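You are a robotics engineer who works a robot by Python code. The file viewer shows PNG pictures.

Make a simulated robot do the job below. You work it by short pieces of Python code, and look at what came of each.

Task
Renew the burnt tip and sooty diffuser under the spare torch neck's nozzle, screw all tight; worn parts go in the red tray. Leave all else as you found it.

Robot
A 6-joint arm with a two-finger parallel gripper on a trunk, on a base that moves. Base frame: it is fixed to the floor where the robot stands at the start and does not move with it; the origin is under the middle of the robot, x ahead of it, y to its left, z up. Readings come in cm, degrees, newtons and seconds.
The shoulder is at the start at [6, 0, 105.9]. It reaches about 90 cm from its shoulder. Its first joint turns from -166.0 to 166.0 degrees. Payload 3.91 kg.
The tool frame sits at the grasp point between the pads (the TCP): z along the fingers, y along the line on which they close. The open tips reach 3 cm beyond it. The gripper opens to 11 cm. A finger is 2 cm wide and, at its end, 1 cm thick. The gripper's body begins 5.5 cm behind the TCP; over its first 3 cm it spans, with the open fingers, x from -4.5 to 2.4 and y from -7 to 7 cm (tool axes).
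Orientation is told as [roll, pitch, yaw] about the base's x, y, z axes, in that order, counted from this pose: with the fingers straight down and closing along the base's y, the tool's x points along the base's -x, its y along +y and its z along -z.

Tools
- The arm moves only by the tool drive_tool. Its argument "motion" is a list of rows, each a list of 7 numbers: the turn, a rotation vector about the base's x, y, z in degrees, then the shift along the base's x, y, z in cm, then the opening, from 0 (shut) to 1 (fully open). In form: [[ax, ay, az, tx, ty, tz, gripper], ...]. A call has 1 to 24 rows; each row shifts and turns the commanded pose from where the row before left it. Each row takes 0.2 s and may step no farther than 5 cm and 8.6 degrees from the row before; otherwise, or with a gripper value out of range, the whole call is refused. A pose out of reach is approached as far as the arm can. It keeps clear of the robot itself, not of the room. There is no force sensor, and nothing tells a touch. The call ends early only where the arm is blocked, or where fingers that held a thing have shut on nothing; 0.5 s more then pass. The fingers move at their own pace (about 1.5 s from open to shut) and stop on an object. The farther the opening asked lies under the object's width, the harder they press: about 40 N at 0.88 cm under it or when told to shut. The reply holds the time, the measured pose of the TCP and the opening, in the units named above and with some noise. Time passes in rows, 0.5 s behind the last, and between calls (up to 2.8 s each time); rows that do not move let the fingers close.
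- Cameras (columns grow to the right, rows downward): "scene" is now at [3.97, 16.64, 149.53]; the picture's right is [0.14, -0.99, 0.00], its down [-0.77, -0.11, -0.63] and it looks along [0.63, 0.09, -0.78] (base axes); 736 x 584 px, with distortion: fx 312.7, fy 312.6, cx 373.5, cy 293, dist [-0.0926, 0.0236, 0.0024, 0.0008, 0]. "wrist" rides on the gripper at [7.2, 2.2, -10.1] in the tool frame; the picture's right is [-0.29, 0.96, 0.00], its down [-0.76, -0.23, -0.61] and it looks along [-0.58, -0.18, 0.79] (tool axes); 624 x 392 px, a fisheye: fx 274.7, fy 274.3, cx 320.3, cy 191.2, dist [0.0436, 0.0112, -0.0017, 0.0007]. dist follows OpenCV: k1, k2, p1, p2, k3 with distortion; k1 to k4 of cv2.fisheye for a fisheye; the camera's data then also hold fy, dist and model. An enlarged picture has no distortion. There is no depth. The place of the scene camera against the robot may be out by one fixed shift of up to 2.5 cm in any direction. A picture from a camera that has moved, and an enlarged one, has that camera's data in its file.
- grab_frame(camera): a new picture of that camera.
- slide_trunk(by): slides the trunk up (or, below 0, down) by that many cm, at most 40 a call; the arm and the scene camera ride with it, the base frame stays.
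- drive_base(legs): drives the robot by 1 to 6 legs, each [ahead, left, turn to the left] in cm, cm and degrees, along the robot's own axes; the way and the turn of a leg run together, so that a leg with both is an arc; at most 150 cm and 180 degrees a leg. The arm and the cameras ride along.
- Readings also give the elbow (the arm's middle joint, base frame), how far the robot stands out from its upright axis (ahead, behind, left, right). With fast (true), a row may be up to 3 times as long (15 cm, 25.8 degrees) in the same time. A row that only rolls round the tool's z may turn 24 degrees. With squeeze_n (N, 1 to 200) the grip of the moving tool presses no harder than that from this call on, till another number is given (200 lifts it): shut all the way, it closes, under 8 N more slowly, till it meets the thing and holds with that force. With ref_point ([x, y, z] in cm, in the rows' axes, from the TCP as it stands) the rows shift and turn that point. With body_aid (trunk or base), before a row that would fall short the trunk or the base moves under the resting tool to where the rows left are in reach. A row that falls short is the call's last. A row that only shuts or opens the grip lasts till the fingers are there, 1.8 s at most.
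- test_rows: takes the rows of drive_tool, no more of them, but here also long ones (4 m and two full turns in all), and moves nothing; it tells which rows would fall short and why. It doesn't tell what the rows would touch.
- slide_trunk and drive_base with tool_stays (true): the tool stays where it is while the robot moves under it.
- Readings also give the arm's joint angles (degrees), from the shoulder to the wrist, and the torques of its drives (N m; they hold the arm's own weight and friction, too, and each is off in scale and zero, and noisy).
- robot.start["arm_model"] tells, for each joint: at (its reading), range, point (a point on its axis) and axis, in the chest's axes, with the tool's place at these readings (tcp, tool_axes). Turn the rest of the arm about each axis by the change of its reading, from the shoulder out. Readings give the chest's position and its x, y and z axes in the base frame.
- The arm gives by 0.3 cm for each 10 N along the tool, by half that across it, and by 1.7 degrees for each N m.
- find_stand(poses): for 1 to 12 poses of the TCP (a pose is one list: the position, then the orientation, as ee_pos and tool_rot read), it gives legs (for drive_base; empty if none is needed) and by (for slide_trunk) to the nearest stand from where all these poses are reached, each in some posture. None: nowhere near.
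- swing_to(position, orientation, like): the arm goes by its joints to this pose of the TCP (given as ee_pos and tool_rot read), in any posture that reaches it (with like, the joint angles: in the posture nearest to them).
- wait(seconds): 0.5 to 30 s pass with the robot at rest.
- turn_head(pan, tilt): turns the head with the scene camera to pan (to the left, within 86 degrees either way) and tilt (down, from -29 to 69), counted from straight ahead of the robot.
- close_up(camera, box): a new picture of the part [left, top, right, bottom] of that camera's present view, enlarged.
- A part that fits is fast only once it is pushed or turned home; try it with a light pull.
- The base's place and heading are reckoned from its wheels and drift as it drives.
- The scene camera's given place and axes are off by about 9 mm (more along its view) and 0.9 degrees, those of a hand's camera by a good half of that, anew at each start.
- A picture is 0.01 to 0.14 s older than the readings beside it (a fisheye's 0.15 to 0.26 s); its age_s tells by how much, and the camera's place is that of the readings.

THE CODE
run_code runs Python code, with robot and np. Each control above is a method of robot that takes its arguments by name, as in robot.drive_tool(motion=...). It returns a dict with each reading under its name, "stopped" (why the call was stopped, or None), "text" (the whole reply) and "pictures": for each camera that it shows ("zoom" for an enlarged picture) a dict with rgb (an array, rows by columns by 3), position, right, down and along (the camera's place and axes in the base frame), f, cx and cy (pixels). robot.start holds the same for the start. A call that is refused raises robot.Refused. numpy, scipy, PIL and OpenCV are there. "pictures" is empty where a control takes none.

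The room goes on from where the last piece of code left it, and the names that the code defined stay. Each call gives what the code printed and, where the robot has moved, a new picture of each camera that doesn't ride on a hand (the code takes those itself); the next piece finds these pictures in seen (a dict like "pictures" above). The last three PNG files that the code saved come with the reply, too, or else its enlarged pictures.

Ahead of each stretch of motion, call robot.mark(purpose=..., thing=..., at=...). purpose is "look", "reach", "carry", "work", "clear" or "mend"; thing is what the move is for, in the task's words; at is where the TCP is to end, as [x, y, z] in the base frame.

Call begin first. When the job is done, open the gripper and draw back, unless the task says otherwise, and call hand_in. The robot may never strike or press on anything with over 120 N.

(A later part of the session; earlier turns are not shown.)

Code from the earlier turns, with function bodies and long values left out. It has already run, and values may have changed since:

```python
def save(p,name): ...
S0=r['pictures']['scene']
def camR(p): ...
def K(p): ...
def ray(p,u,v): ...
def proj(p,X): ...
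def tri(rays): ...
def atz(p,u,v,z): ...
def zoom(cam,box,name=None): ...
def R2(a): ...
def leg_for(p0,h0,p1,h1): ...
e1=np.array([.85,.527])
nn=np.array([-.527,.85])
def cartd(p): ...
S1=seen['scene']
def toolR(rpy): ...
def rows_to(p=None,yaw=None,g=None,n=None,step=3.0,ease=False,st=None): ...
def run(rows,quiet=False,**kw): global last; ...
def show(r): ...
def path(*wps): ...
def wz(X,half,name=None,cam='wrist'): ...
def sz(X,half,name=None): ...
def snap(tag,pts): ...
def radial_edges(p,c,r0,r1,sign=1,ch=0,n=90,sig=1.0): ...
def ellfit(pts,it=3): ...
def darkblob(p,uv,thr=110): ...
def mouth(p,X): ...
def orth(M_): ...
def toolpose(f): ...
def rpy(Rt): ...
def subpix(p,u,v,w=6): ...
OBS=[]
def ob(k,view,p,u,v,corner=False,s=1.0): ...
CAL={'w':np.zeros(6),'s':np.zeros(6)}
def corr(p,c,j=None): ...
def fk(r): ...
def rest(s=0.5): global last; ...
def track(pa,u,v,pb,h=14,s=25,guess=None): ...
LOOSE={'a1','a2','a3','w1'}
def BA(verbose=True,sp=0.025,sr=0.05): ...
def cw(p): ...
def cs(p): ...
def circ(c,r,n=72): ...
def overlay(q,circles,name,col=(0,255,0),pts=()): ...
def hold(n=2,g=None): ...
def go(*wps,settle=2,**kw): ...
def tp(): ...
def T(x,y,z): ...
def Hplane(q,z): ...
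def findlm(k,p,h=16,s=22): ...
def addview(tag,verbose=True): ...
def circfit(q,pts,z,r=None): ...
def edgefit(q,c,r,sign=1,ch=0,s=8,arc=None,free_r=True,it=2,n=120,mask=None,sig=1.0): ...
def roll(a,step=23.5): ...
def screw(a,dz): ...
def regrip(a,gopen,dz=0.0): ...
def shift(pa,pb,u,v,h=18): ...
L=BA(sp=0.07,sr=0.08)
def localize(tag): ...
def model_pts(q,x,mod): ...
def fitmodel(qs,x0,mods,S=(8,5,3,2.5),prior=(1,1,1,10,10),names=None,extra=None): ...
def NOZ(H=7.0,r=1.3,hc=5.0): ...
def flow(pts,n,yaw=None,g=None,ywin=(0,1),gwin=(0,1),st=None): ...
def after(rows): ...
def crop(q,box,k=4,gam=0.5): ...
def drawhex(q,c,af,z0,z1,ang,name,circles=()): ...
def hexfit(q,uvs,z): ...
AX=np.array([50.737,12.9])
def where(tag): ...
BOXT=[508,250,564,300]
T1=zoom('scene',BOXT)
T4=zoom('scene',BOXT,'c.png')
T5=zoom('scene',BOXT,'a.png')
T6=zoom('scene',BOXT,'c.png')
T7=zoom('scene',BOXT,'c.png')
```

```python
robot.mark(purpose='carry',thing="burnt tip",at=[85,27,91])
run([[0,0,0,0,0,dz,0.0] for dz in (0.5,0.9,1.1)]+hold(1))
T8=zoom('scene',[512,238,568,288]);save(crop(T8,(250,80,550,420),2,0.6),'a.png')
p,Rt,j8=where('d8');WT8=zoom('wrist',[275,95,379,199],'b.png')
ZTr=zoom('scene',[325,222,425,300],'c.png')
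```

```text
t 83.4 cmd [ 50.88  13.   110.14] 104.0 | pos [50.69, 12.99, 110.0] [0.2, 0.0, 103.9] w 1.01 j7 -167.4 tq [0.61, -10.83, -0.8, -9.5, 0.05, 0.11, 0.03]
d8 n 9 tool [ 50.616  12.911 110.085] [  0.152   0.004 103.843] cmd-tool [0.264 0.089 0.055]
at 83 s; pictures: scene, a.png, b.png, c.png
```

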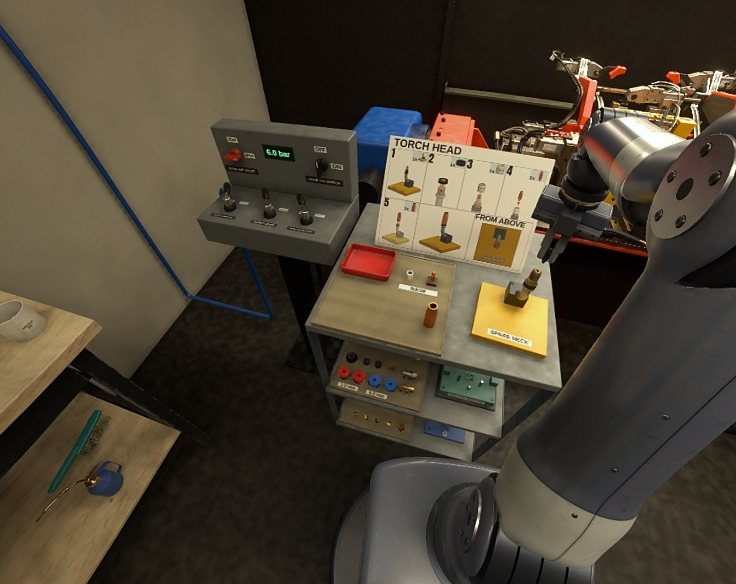

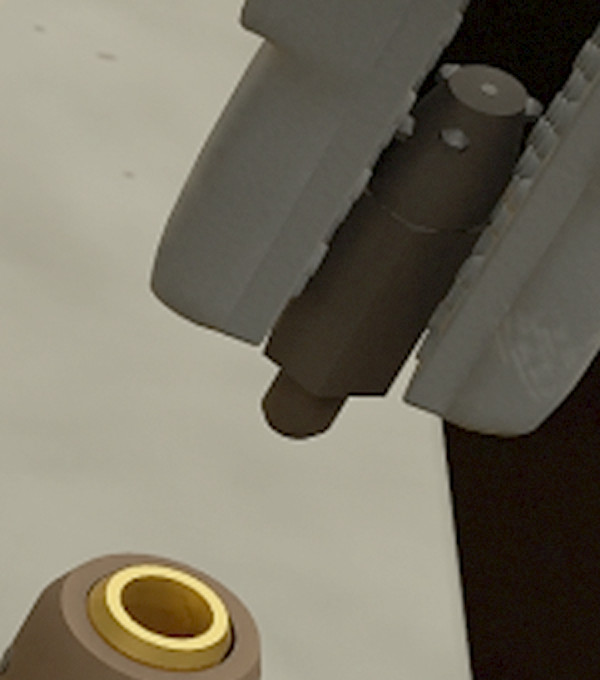

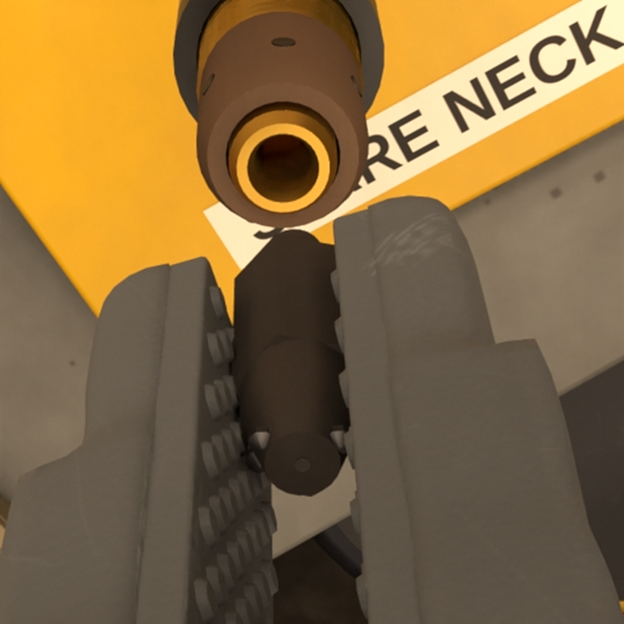

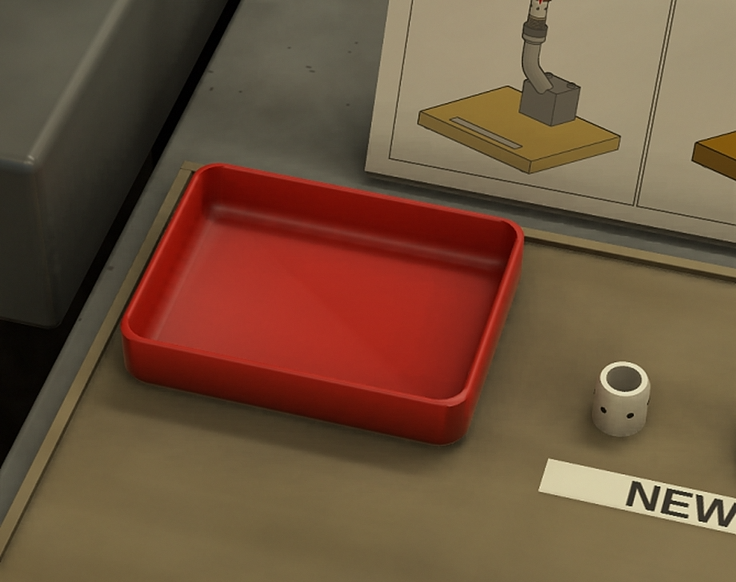

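```python
q8=corr(WT8,CAL['w'],j8);s8=cs(T8);c8=crop(s8,(250,80,550,420),2,0.6)
print('hole',tri([ray(q8,283,167.5),ray(c8,167.5,606.5)]))
print(edgefit(q8,atz(q8,283,167.5,103.4),0.38,s=5),edgefit(q8,atz(q8,283,167.5,103.4),0.5,s=4,sign=-1))
top=tri([ray(q8,302.5,464),ray(c8,489,89)]);print('top',top)
tt=top[0]
overlay(c8,[(tt,0.3),(tt-[0,0,3.0],0.58),(tt-[0,0,3.9],0.28)],'a.png')
for z in (88.8,89.3):print(z,[atz(cs(ZTr),*uv,z)[:2] for uv in ((203,160),(528,222),(465,410),(115,333))])
print([atz(cs(ZTr),*uv,86.85)[:2] for uv in ((135,378),(450,445))])
print('card',atz(cs(ZTr),366,172,86.3),'panel',[atz(cs(ZTr),30,165,z) for z in (90,95,100)])
```

```text
hole (array([ 50.729,  12.897, 103.337]), [0.030172696822417525, 0.03017269682241891])
(array([ 50.703,  12.875, 103.4  ]), np.float64(0.3930013506634915), array([282.677, 168.24 ])) (array([ 50.702,  12.875, 103.4  ]), np.float64(0.5115030820582378), array([282.751, 168.236]))
top (array([ 50.679,  12.805, 109.461]), [0.043366827597149715, 0.043366827597146454])
88.8 [array([95.299, 25.617]), array([84.345, 18.717]), array([79.009, 27.202]), array([90.239, 33.996])]
89.3 [array([94.847, 25.963]), array([83.986, 19.121]), array([78.694, 27.535]), array([89.83 , 34.272])]
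[array([89.531, 33.814]), array([79.375, 27.488])]
card [92.6  19.47 86.3 ] panel [array([98.399, 31.51 , 90.   ]), array([93.522, 34.537, 95.   ]), array([ 88.646,  37.564, 100.   ])]
at 83 s; pictures: a.png
```

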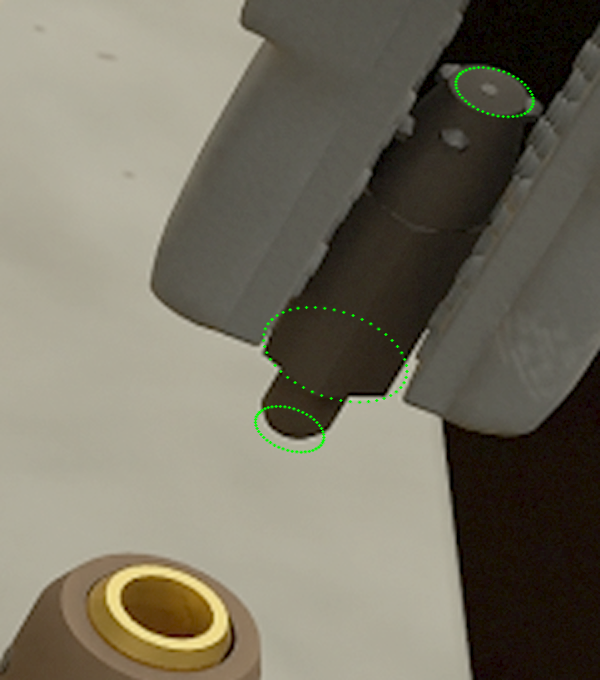

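```python
OFF=np.array([0.17,0.08,0.03])
D1=np.array([87.8,27.6])
rows=flow([T(58,15.8,111),T(78,23.6,104),T(86.5,27.1,97),T(*D1,91.8)],15,yaw=112)
t_=robot.test_rows(motion=rows);print(t_['text'])
if 'every row is in reach' in t_['text']:
    run(rows+hold(2));where('e1')
    f=robot.grab_frame(camera='wrist')['pictures']['wrist'];save(f,'a.png');sz([*D1,89],35,'b.png');We1=wz([73.7,20.4,88.5],50,'c.png')
```

```text
every row is in reach
t 86.9 cmd [87.97 27.68 91.83] 112.0 | pos [88.08, 27.88, 91.62] [-0.1, -0.1, 111.5] w 1.01 j7 -136.5 tq [0.93, -14.83, -0.54, -7.01, -0.05, -0.47, 0.02]
e1 n 4 tool [87.935 27.946 91.713] [  0.022  -0.152 111.6  ] cmd-tool [ 0.035 -0.266  0.117]
at 87 s; pictures: scene, a.png, b.png, c.png
```

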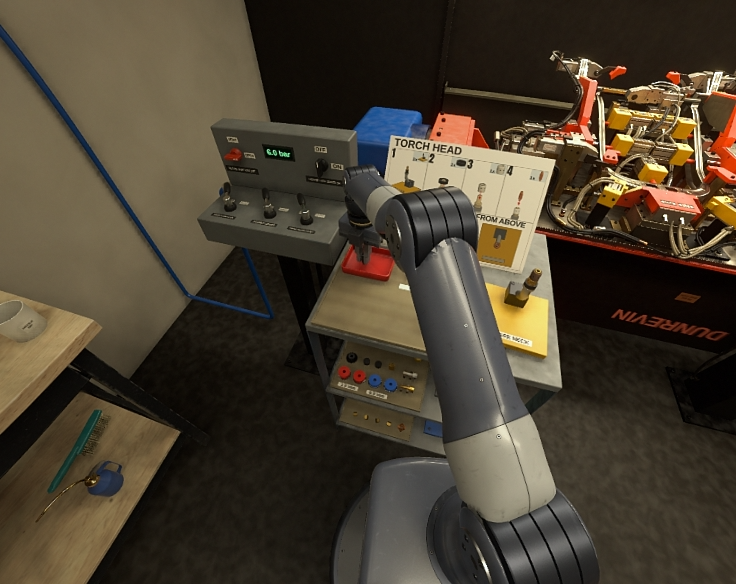

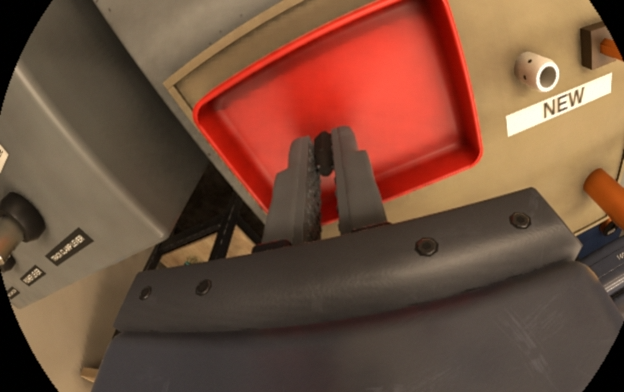

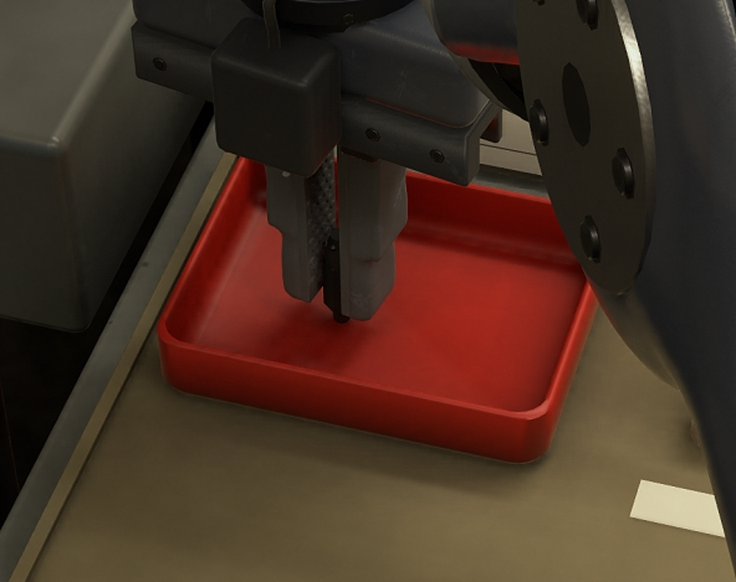

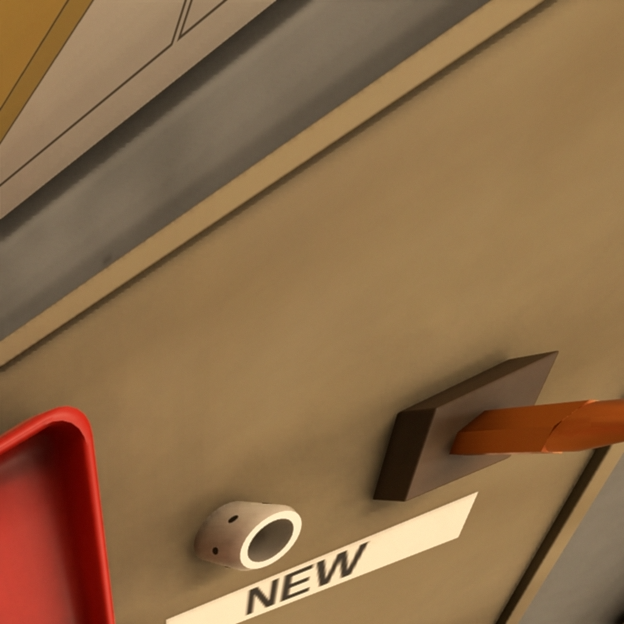

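```python
Wdf=wz(L['diff'],40);m=ellfit(radial_edges(We1,(270,539),12,32));print(m[:2],m[3]);ob('diff','e1',We1,*m[0])
robot.mark(purpose='clear',thing="burnt tip",at=[87.8,27.6,91.8])
run(hold(1,0.32))
robot.mark(purpose='reach',thing="sooty diffuser",at=[*map(float,AX),104.65])
rows=flow([T(87.2,27.3,97),T(78,23.6,104.5),T(58,15.8,111),T(*AX,108.0)],15,yaw=104)
run(rows+hold(2));p,Rt,j=where('f1')
Wf=wz([*AX,103],52);qf=corr(Wf,CAL['w'],j);save(Wf,'a.png');zoom('scene',[325,222,425,300],'b.png');Tf=zoom('scene',BOXT,'c.png')
hf=edgefit(qf,[*AX,103.37],0.39,s=6);print(hf)
```

```text
(array([270.036, 539.881]), (28.992597579956055, 55.568058013916016)) 0.09523550100910437
t 88.5 cmd [87.97 27.68 91.83] 112.0 | pos [87.86, 27.85, 91.33] [0.0, -0.2, 111.5] w 3.52 j7 -136.6 tq [0.13, -16.42, -0.23, -8.94, 0.04, 0.17, 0.04]
t 92.6 cmd [ 50.907  12.98  108.03 ] 104.0 | pos [50.72, 12.91, 107.92] [0.1, 0.1, 103.9] w 3.52 j7 -167.6 tq [0.23, -10.02, -0.67, -8.9, 0.04, 0.0, 0.06]
f1 n 8 tool [ 50.533  12.855 108.041] [  0.104   0.118 103.942] cmd-tool [ 0.374  0.125 -0.011]
(array([ 50.718,  12.862, 103.37 ]), np.float64(0.39348318246382985), array([331.631, 302.75 ]))
at 93 s; pictures: scene, a.png, b.png, c.png
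```

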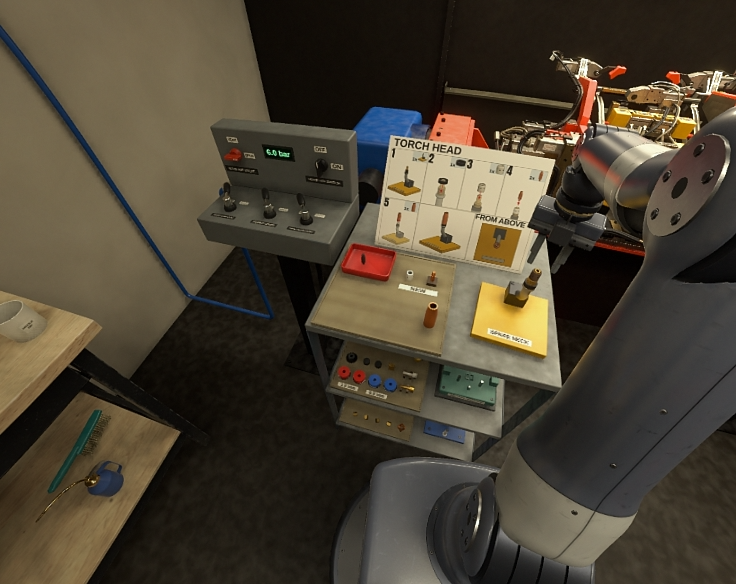

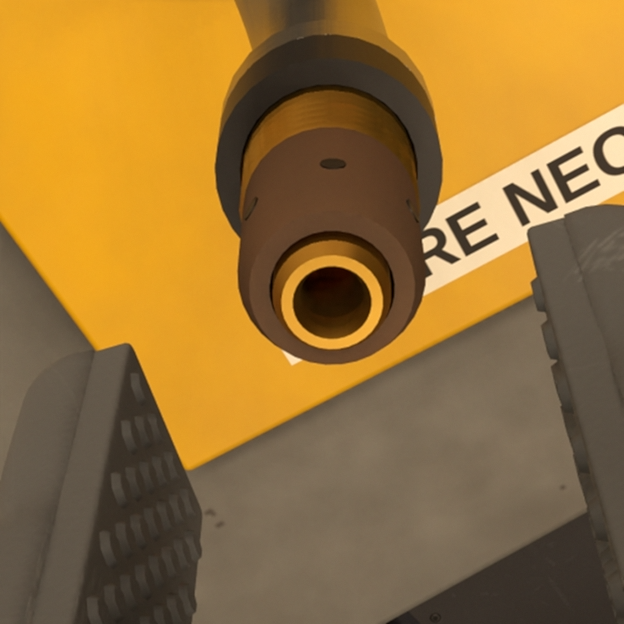

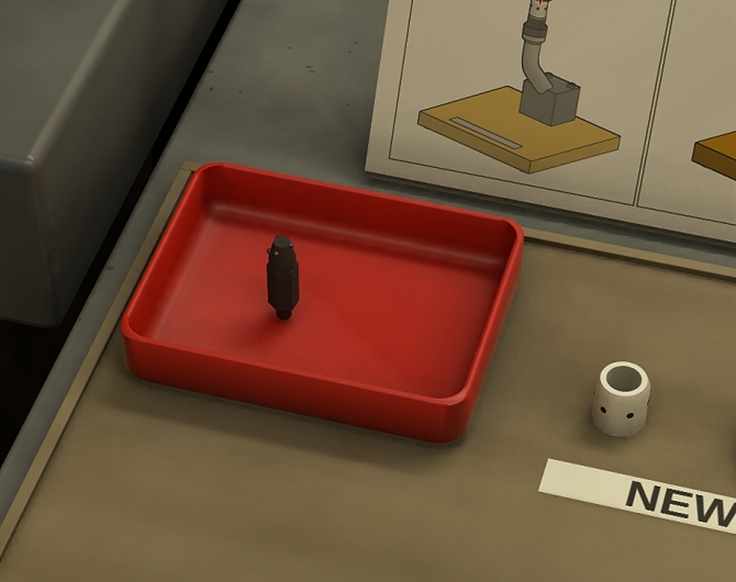

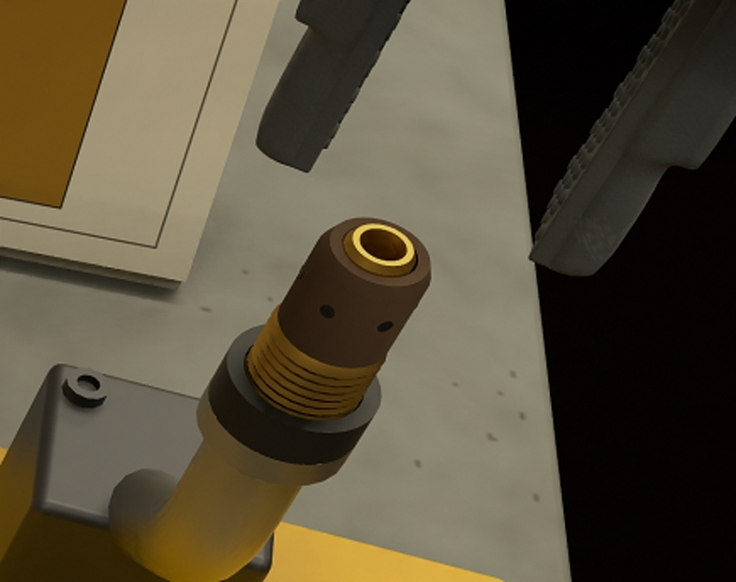

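```python
ob('hole','f1',Wf,*hf[2]);ob('hole','d8',WT8,282.7,168.24)
hs=edgefit(cs(Tf),[*AX,103.37],0.39,s=4);print(hs);ob('hole','S',Tf,*hs[2])
rows=flow([[50.89,12.98,106.2],[50.88,12.98,104.7]],4)
run(rows+hold(2));p,Rt,j=where('f2')
Wf2=wz([*AX,103],52,'a.png');hf2=edgefit(corr(Wf2,CAL['w'],j),[*AX,103.37],0.39,s=7);print(hf2);ob('hole','f2',Wf2,*hf2[2])
zoom('scene',BOXT,'b.png')
import time;t0=time.time();L=BA(sp=0.07,sr=0.08);print(time.time()-t0)
```

```text
(array([ 50.758,  12.938, 103.37 ]), np.float64(0.39485190683178406), array([382.847, 244.325]))
t 93.9 cmd [ 50.88  12.98 104.7 ] 104.0 | pos [50.75, 13.08, 104.73] [0.1, 0.1, 103.9] w 3.52 j7 -167.5 tq [0.42, -10.98, -0.81, -8.55, 0.06, 0.0, 0.0]
f2 n 8 tool [ 50.596  12.92  104.733] [  0.108   0.221 103.947] cmd-tool [ 0.284  0.06  -0.033]
(array([ 50.709,  12.905, 103.37 ]), np.float64(0.39379407663060395), array([345.386, 310.414]))
cost 167.15363968177874 rms 0.6701145884118146 max 8.359552526185496 fing [-0.22  -1.073 -1.534  0.062 -1.783  0.897  0.25  -0.212 -0.669 -0.462  1.571  0.816]
w [-0.35   0.268  0.641  0.123  0.286  0.335] [0.017 0.051 0.077 0.061 0.06  0.073]
s [ 0.006  1.022  1.093  0.578  0.443 -0.066] [0.227 0.235 0.109 0.157 0.163 0.119]
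F [0.968 0.084 2.983]
bolt [55.261  7.802 92.142] [0.022 0.022 0.095]
bolt2 [52.216  6.241 91.969] [0.023 0.024 0.099]
diff [76.218 21.888 88.898] [0.039 0.041 0.094]
hole [ 50.75   12.911 103.36 ] [0.018 0.022 0.085]
lab1 [52.592 20.258 87.801] [0.02  0.022 0.09 ]
lab2 [51.875 21.687 87.796] [0.021 0.023 0.09 ]
lab3 [42.937 17.142 87.775] [0.025 0.028 0.091]
lab4 [43.659 15.713 87.788] [0.024 0.027 0.091]
mouth [ 50.752  12.901 106.763] [0.018 0.021 0.084]
new1 [76.488 25.255 86.924] [0.038 0.041 0.094]
new2 [75.638 26.609 86.925] [0.038 0.041 0.094]
new3 [67.154 21.328 86.929] [0.029 0.028 0.092]
new4 [68.006 19.968 86.928] [0.03  0.029 0.093]
oldtip [ 50.75   12.898 106.422] [0.018 0.021 0.085]
tip [71.115 18.743 90.91 ] [0.034 0.035 0.094]
a1 [-0.076  0.002  0.094 -0.143  0.016 -0.011]
a2 [-0.255  0.413  0.048  0.07   0.038  2.6  ]
a3 [ 0.054  0.001  0.063 -0.046 -0.036  0.422]
a4 [ 0.034 -0.061  0.019 -0.024 -0.04   0.063]
b1 [-0.055  0.052  0.089  0.04  -0.027 -0.004]
b2 [ 0.109  0.02   0.008  0.006 -0.022 -0.015]
b3 [ 0.055 -0.079  0.101 -0.017 -0.053  0.1  ]
b4 [-0.039 -0.029 -0.073 -0.064  0.024 -0.079]
b5 [ 0.024  0.042 -0.085 -0.02   0.025  0.202]
c1 [ 0.114  0.03  -0.079  0.02  -0.004  0.078]
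c2 [-0.045 -0.012 -0.006  0.014 -0.01   0.015]
c3 [-0.001 -0.015 -0.039  0.028 -0.035  0.022]
d1 [ 0.015 -0.043  0.005  0.048 -0.002  0.051]
d2 [-0.048 -0.018  0.033  0.008  0.047  0.047]
d3 [ 0.031  0.004 -0.069 -0.017 -0.029 -0.006]
d5 [-0.04   0.068  0.012  0.017  0.069 -0.158]
d6 [-0.029  0.001  0.005  0.217  0.001 -0.629]
d7 [-0.018 -0.021 -0.073 -0.041 -0.065  0.051]
d8 [-0.128 -0.073 -0.063 -0.066  0.095  0.1  ]
e1 [-0.048  0.021  0.057  0.002  0.03   0.002]
f1 [-0.003  0.022  0.111 -0.07  -0.001  0.073]
f2 [ 0.036 -0.039 -0.011  0.028  0.039  0.136]
w1 [ 0.263  0.084 -0.05   0.004  0.035  0.012]
5.797400951385498
at 94 s; pictures: scene, a.png, b.png
```

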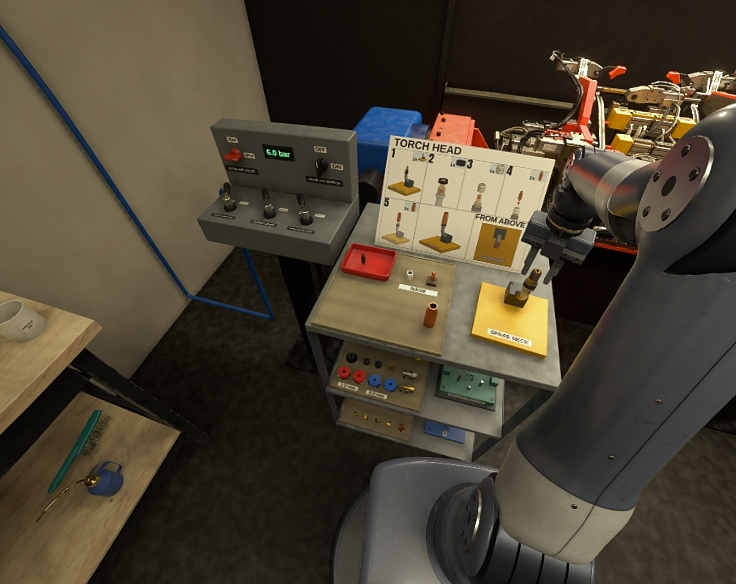

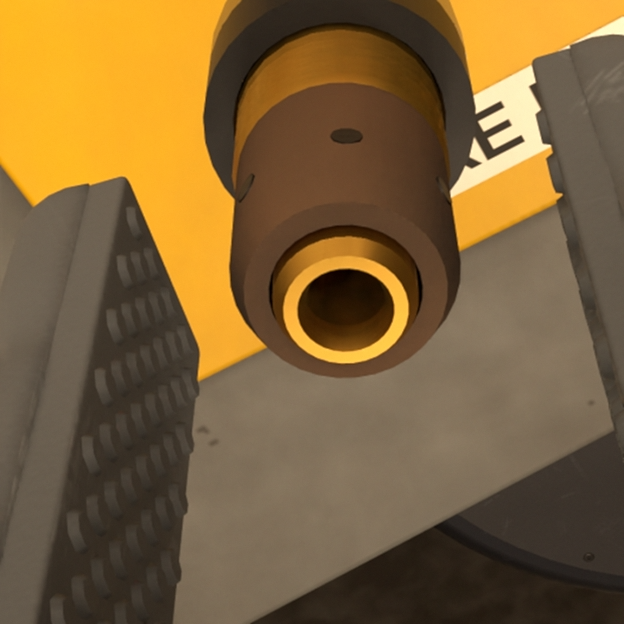

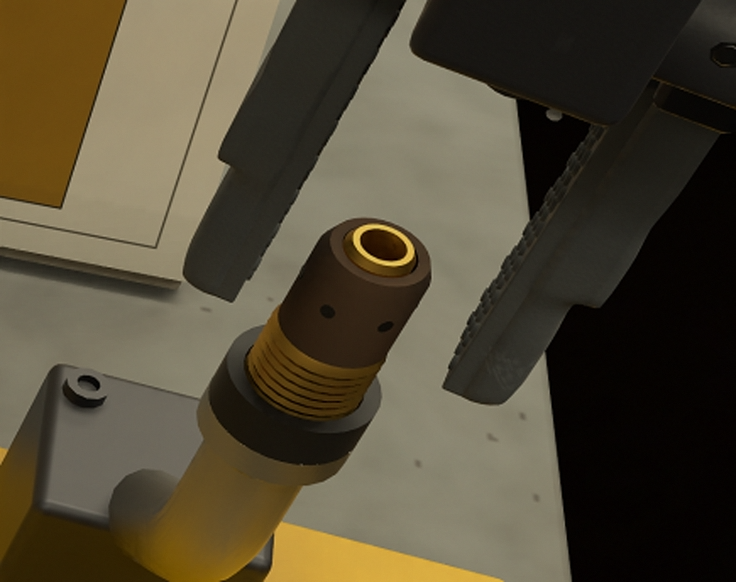

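```python
robot.mark(purpose='work',thing="sooty diffuser",at=[*map(float,AX),108.5])
run([[0,0,0,0.055,-0.005,0,0.32]]*2+hold(1,0.0),squeeze_n=20)
G0=zoom('scene',BOXT);WG0=zoom('wrist',[270,100,390,220])
run([[0,0,0,0,0,0.25,0.0]]*3+hold(1))
G1=zoom('scene',BOXT,'a.png');WG1=zoom('wrist',[270,100,390,220],'b.png')
```

```text
t 95.6 cmd [ 50.99  12.97 104.7 ] 104.0 | pos [51.0, 12.81, 104.85] [0.2, 0.0, 103.9] w 1.82 j7 -167.3 tq [0.27, -10.52, -0.64, -7.56, 0.02, 0.21, 0.05]
t 96.5 cmd [ 50.99  12.97 105.45] 104.0 | pos [51.0, 12.77, 105.59] [0.3, 0.1, 104.0] w 1.81 j7 -167.2 tq [0.33, -10.27, -0.57, -9.02, 0.11, -0.06, 0.02]
at 97 s; pictures: scene, a.png, b.png
```

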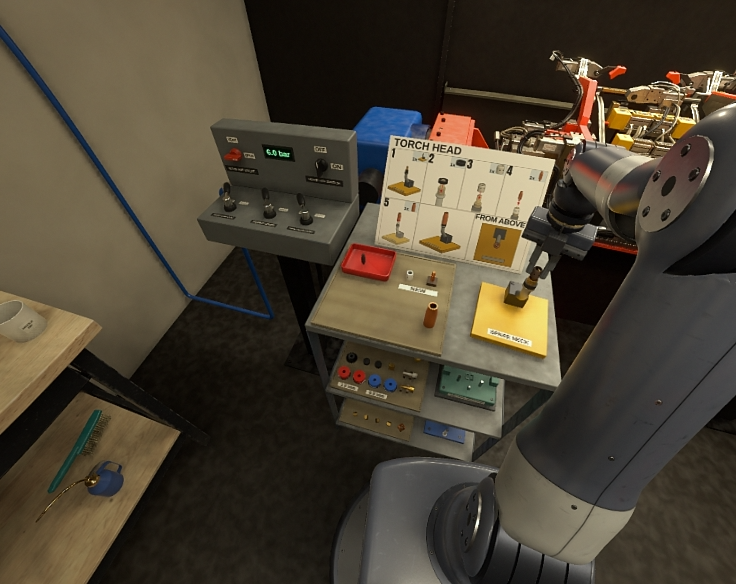

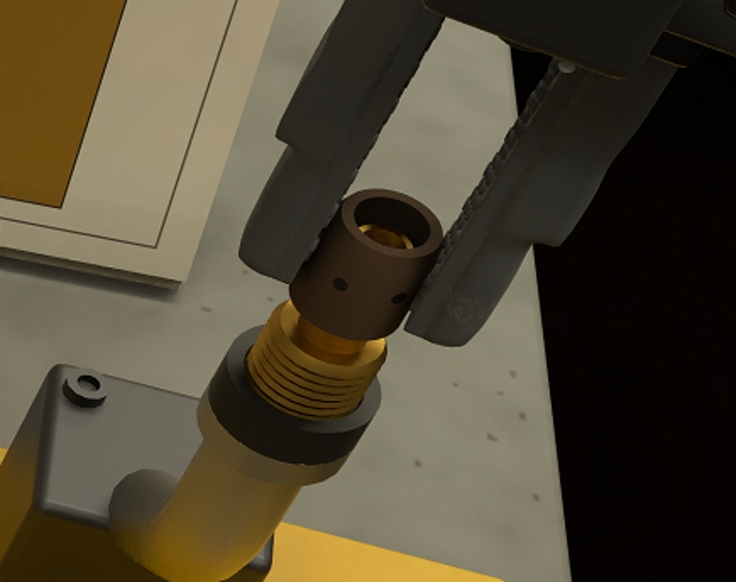

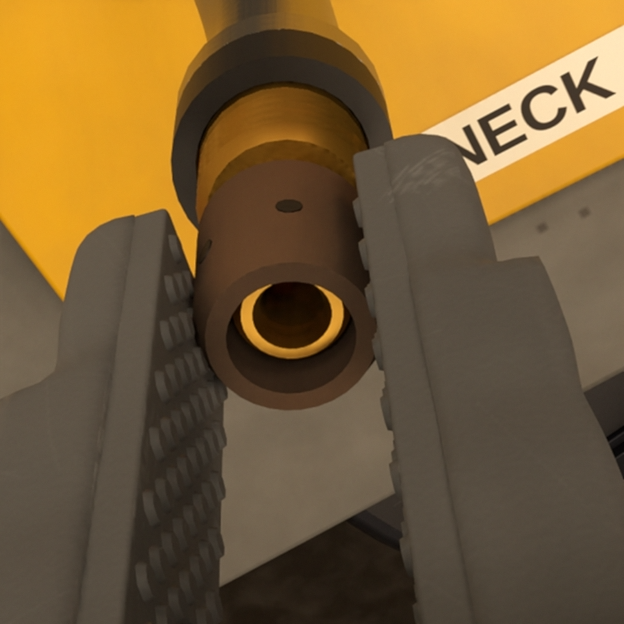

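```python
run([[0,0,0,0,0,dz,0.0] for dz in (0.5,0.8,0.8)]+hold(2))
p,Rt,jg=where('g2');G2=zoom('scene',BOXT,'a.png');WG2=zoom('wrist',[275,95,379,199],'b.png')
for a,b in (((447,120),(389,136)),((556,192),(553,159))):
    X,e=tri([ray(cs(S0),*a),ray(cs(S1),*b)]);print(X,e,(X[:2]-[92.6,19.5])@nn)
```

```text
t 97.6 cmd [ 50.99  12.97 107.55] 104.0 | pos [51.14, 12.86, 107.62] [0.2, 0.2, 104.0] w 1.81 j7 -167.2 tq [0.77, -10.18, -0.91, -8.76, 0.03, 0.08, 0.03]
g2 n 8 tool [ 50.922  12.824 107.563] [  0.216   0.049 103.987] cmd-tool [ 0.068  0.146 -0.013]
[ 99.957   7.803 112.983] [0.1524701338009779, 0.15247013380097782] -13.819222257269049
[ 64.894 -14.01  113.367] [0.12854185845939778, 0.1285418584594052] -13.881846949427256
at 98 s; pictures: scene, a.png, b.png
```

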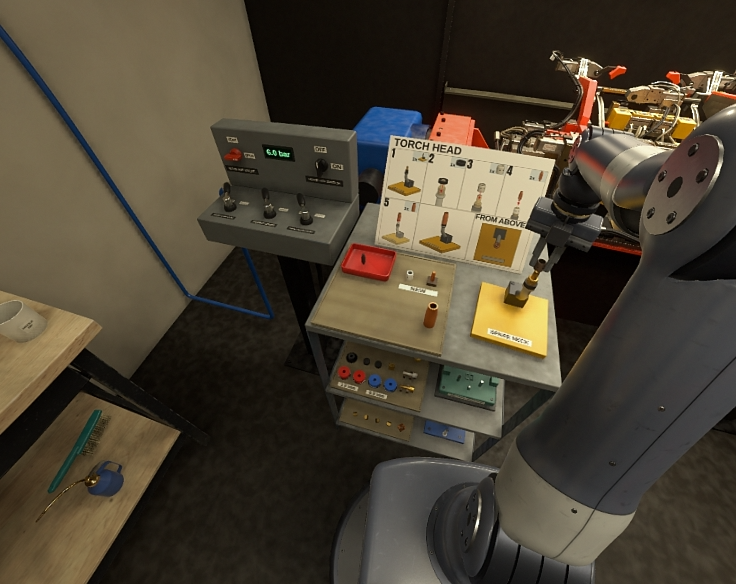

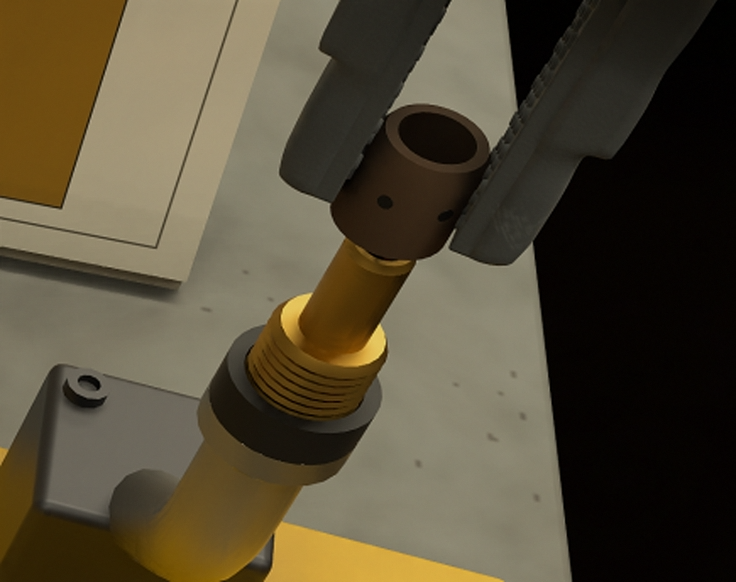

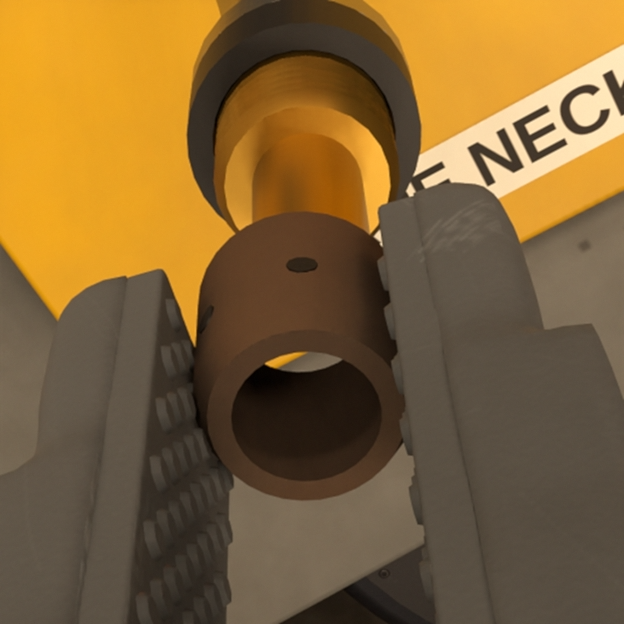

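```python
D2=np.array([87,26.6])-2.8*e1-1.2*nn;print(D2)
robot.mark(purpose='carry',thing="sooty diffuser",at=[*map(float,D2),90.8])
rows=flow([T(57,15.3,108.8),T(76,22.2,102.5),T(84.3,23.9,96),T(*D2,90.85)],15,yaw=118)
run(rows+hold(2));p,Rt,j=where('h1')
f=robot.grab_frame(camera='wrist')['pictures']['wrist'];save(f,'a.png');sz([*D2,89],35,'b.png');Wh1=wz(L['diff'],45,'c.png')
```

```text
[85.252 24.104]
t 101.1 cmd [85.422 24.184 90.88 ] 118.0 | pos [85.57, 24.2, 90.92] [0.1, 0.0, 117.5] w 1.81 j7 -146.3 tq [1.26, -14.65, -0.33, -7.93, -0.06, -0.14, 0.01]
h1 n 4 tool [85.389 24.198 90.893] [  0.124  -0.042 117.474] cmd-tool [ 0.033 -0.014 -0.013]
at 101 s; pictures: scene, a.png, b.png, c.png
```

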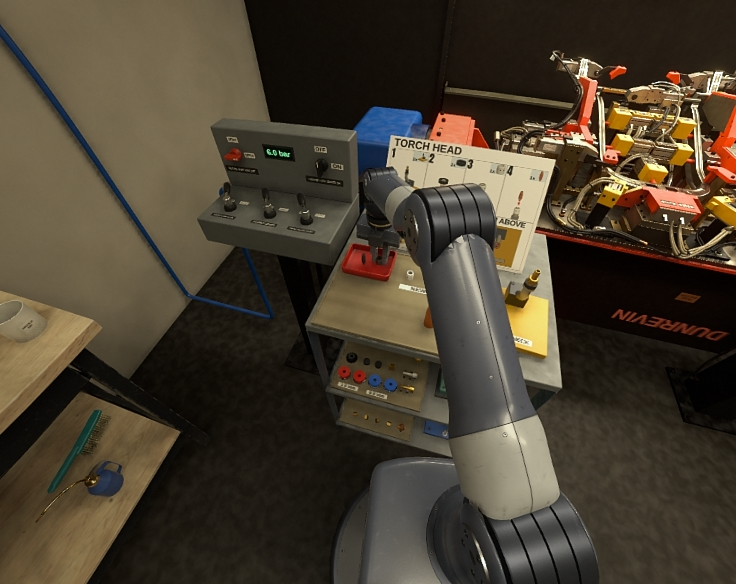

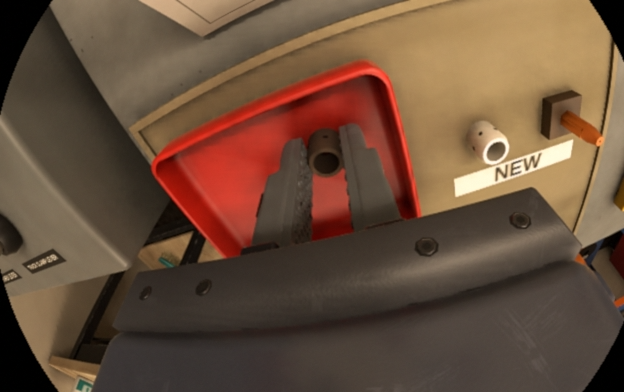

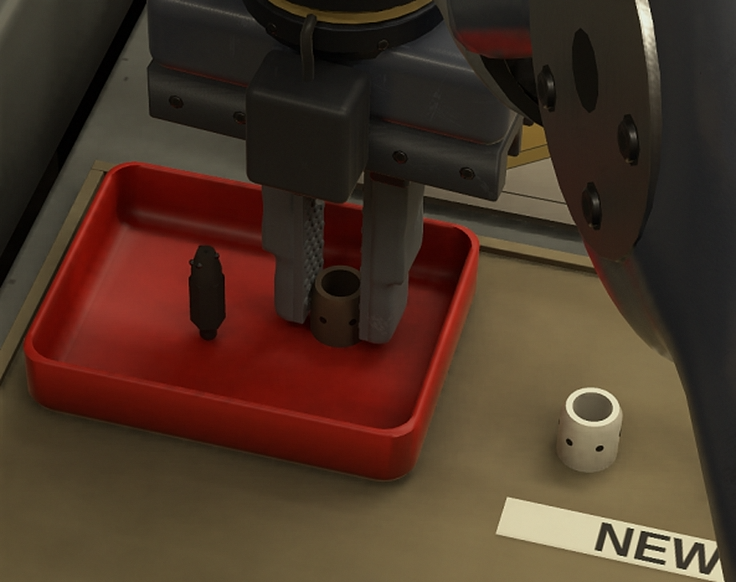

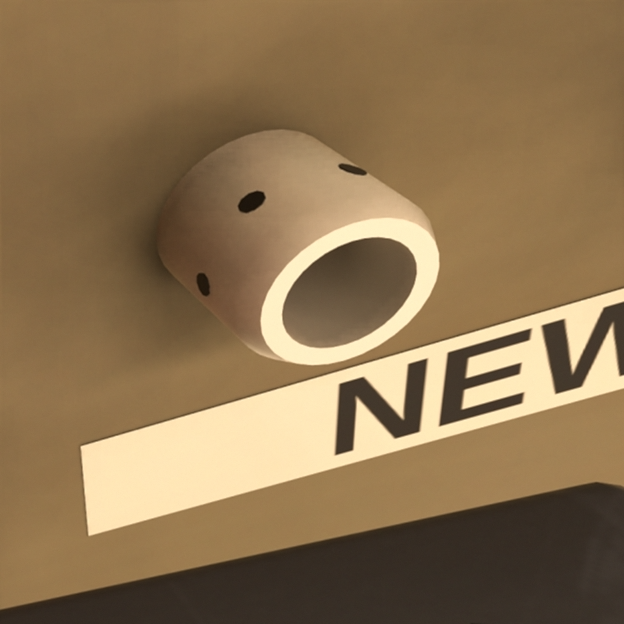

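```python
qh=corr(Wh1,CAL['w'],j);e=edgefit(qh,L['diff'],0.65,s=8,ch=2);print(e);ob('diff','h1',Wh1,*e[2])
robot.mark(purpose='clear',thing="sooty diffuser",at=[*map(float,D2),90.7])
run([[0,0,0,0,0,-0.15,0.0]]+hold(1,0.28))
DF=L['diff'][:2].copy()
robot.mark(purpose='reach',thing="new diffuser",at=[*map(float,DF),90.35])
rows=flow([T(*D2,94.2),T(81,23,96.2),T(76.9,22.05,95.2),T(*DF,93.0)],11,yaw=112)
run(rows+hold(2));p,Rt,j=where('i1')
Wi=wz(L['diff'],52,'a.png');qi=corr(Wi,CAL['w'],j);e=edgefit(qi,L['diff'],0.65,s=8,ch=2);print(e);ob('diff','i1',Wi,*e[2])
sz([80,23,89],40,'b.png');0
```

```text
(array([76.233, 21.888, 88.898]), np.float64(0.6334699185624063), array([348.203, 293.821]))
t 102.4 cmd [85.422 24.184 90.73 ] 118.0 | pos [85.45, 24.17, 90.63] [0.2, -0.1, 118.0] w 3.11 j7 -146.8 tq [1.07, -16.82, -0.54, -8.79, 0.02, 0.13, 0.0]
t 105.1 cmd [76.388 21.968 93.03 ] 112.0 | pos [76.29, 21.81, 93.15] [-0.1, 0.0, 111.7] w 3.11 j7 -147.2 tq [0.6, -14.31, -0.51, -8.42, 0.04, 0.05, 0.0]
i1 n 6 tool [76.152 21.891 93.124] [ -0.159   0.042 111.736] cmd-tool [ 0.236  0.077 -0.094]
(array([76.215, 21.901, 88.898]), np.float64(0.6319877009775464), array([333.497, 289.122]))
at 105 s; pictures: scene, a.png, b.png
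```

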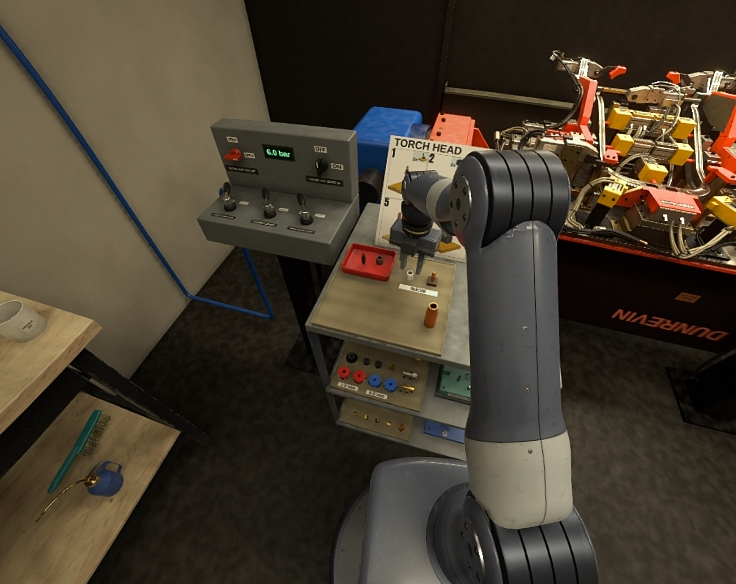

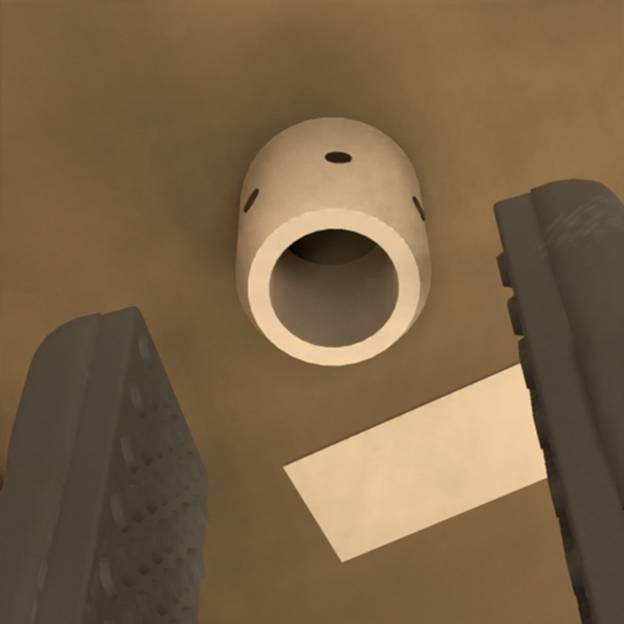

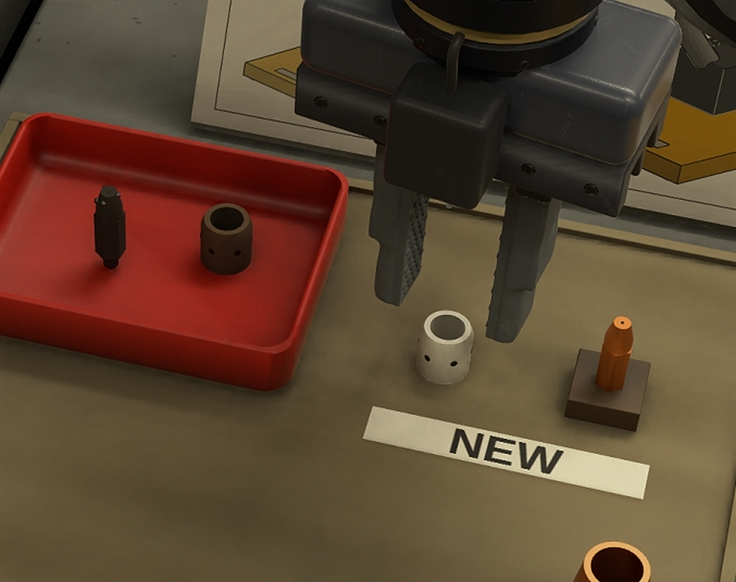

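```python
rows=flow([[76.40,21.97,91.7],[76.41,21.97,90.4]],4)
run(rows+hold(1));p,Rt,j=where('i2')
Wi2=wz(L['diff'],52,'a.png');qi=corr(Wi2,CAL['w'],j);e=edgefit(qi,L['diff'],0.63,s=8,ch=2);print(e,Rt.T@(e[0]-p))
Wtp=wz(L['tip']-[0,0,1.5],45,'c.png');jtp=j
if np.abs((Rt.T@(e[0]-p))[:2]).max()<0.2:
    run(hold(1,0.0),squeeze_n=15)
    Wi3=zoom('wrist',[275,95,379,199],'b.png')
```

```text
t 106.2 cmd [76.41 21.97 90.4 ] 112.0 | pos [76.66, 21.91, 90.35] [0.0, 0.0, 111.8] w 3.11 j7 -147.1 tq [0.47, -14.88, -0.35, -7.7, 0.07, -0.01, 0.0]
i2 n 4 tool [76.402 21.947 90.628] [ -0.057  -0.233 111.796] cmd-tool [ 0.008  0.023 -0.228]
(array([76.225, 21.883, 88.898]), np.float64(0.6325299700169322), array([342.653, 281.762])) [0.001 0.19  1.729]
t 107.9 cmd [76.41 21.97 90.4 ] 112.0 | pos [76.54, 22.05, 90.38] [0.1, 0.0, 111.7] w 1.86 j7 -146.9 tq [0.63, -14.79, -0.53, -7.75, -0.06, 0.09, 0.02]
at 108 s; pictures: scene, a.png, c.png, b.png
```

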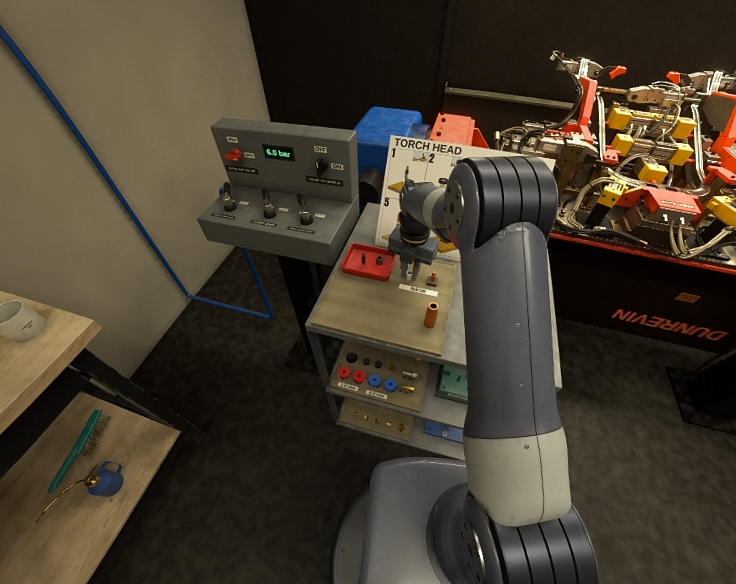

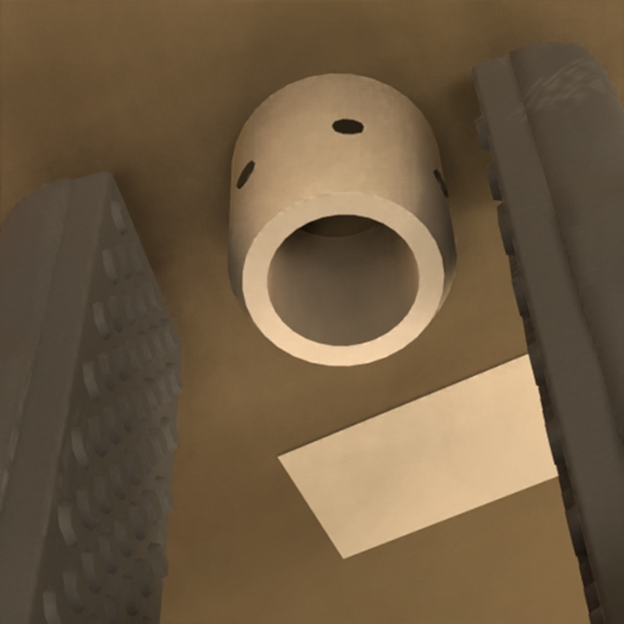

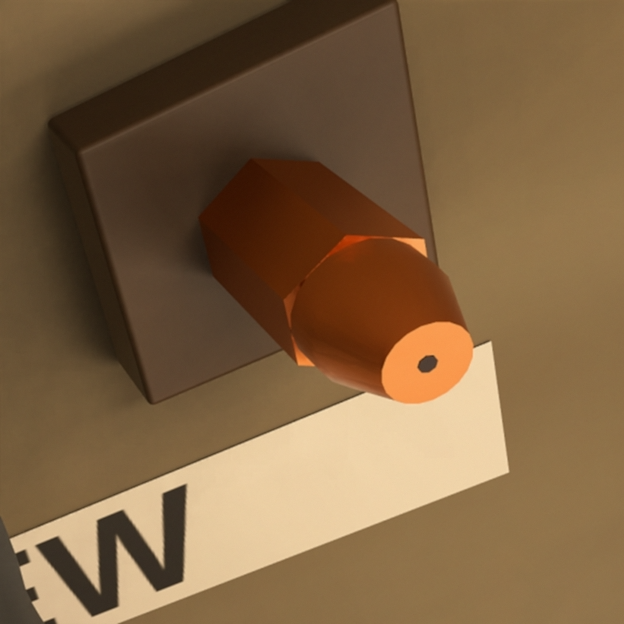

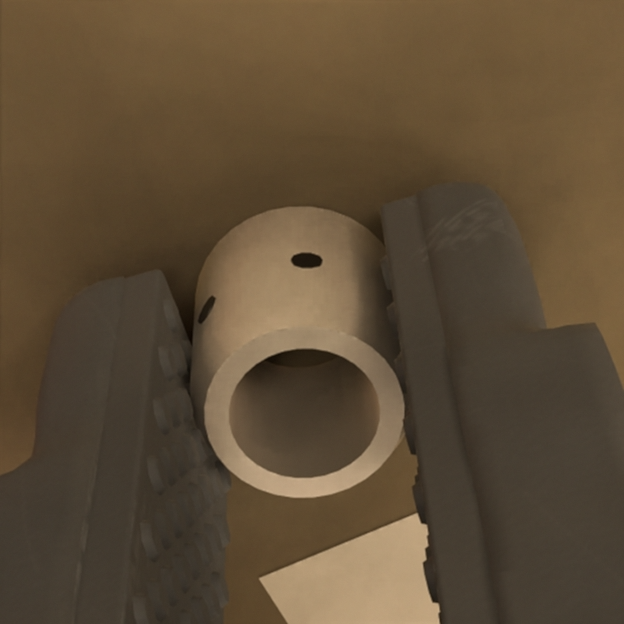

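```python
ob('tip','i2',Wtp,427.5,363.5);LOOSE.add('i2')
OBS[:]=[o for o in OBS if o[1] not in('d6',)]
robot.mark(purpose='carry',thing="new diffuser",at=[*map(float,AX),104.8])
rows=flow([T(76.1,21.85,95.5),T(70,19.7,104.5),T(56.5,14.9,109.8),T(51.3,13.1,109.2),T(*AX,107.7)],16,yaw=104)
run(rows+hold(3));p,Rt,j=where('j1')
Wj=zoom('wrist',[275,85,379,189]);Sj=zoom('scene',BOXT)
def DIF(): return [('c',2.0,0.632,0,360),('c',2.0,0.835,0,360),('c',0,0.98,-60,60)]
def STEM(): return [('c',-2.1,0.6,-80,80),('s',-2.1,0.6,-0.9,0.6),('c',-3.53,1.35,-100,100)]
qj=corr(Wj,CAL['w'],j)
x=fitmodel([corr(Wi,CAL['w'],localize('i1')),qh],[*DF,86.9,0,0,2.0,0.63,0.83,0.98],lambda x:[[('c',x[5],x[6],0,360),('c',x[5],x[7],0,360),('c',0,x[8],-70,70),('s',0,x[8],1.6,x[8])]]*2,prior=(1,1,1,.2,.2,1,1,1,1));DD=x[5:]
def DIF(): return [('c',DD[0],DD[1],0,360),('c',DD[0],DD[2],0,360),('c',0,DD[3],-60,60)]
xd=fitmodel([qj],[p[0],p[1],p[2]-3.53,0,0],[DIF()],names=['a.png'],S=(12,8,5,3,2.5))
xs=fitmodel([cs(Sj)],xd,[DIF()],names=['b.png'],prior=(1,1,0.002,0.1,0.1))
```

```text
t 112.7 cmd [ 50.907  12.98  107.73 ] 104.0 | pos [51.0, 13.05, 107.78] [0.2, -0.1, 103.5] w 1.86 j7 -166.8 tq [0.69, -10.46, -0.47, -8.68, 0.01, -0.04, 0.05]
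j1 n 8 tool [ 50.903  13.044 107.904] [  0.201  -0.085 103.66 ] cmd-tool [ 0.004 -0.064 -0.174]
inliers 0.86 inliers 0.91 [76.22  21.9   86.879 -0.067 -0.029  2.004  0.633  0.844  0.972]
inliers 0.99 [ 50.886  13.056 104.308   0.071   0.403]
inliers 0.96 [ 50.904  13.101 104.309   0.178   0.453]
at 113 s; pictures: scene, a.png, b.png
```

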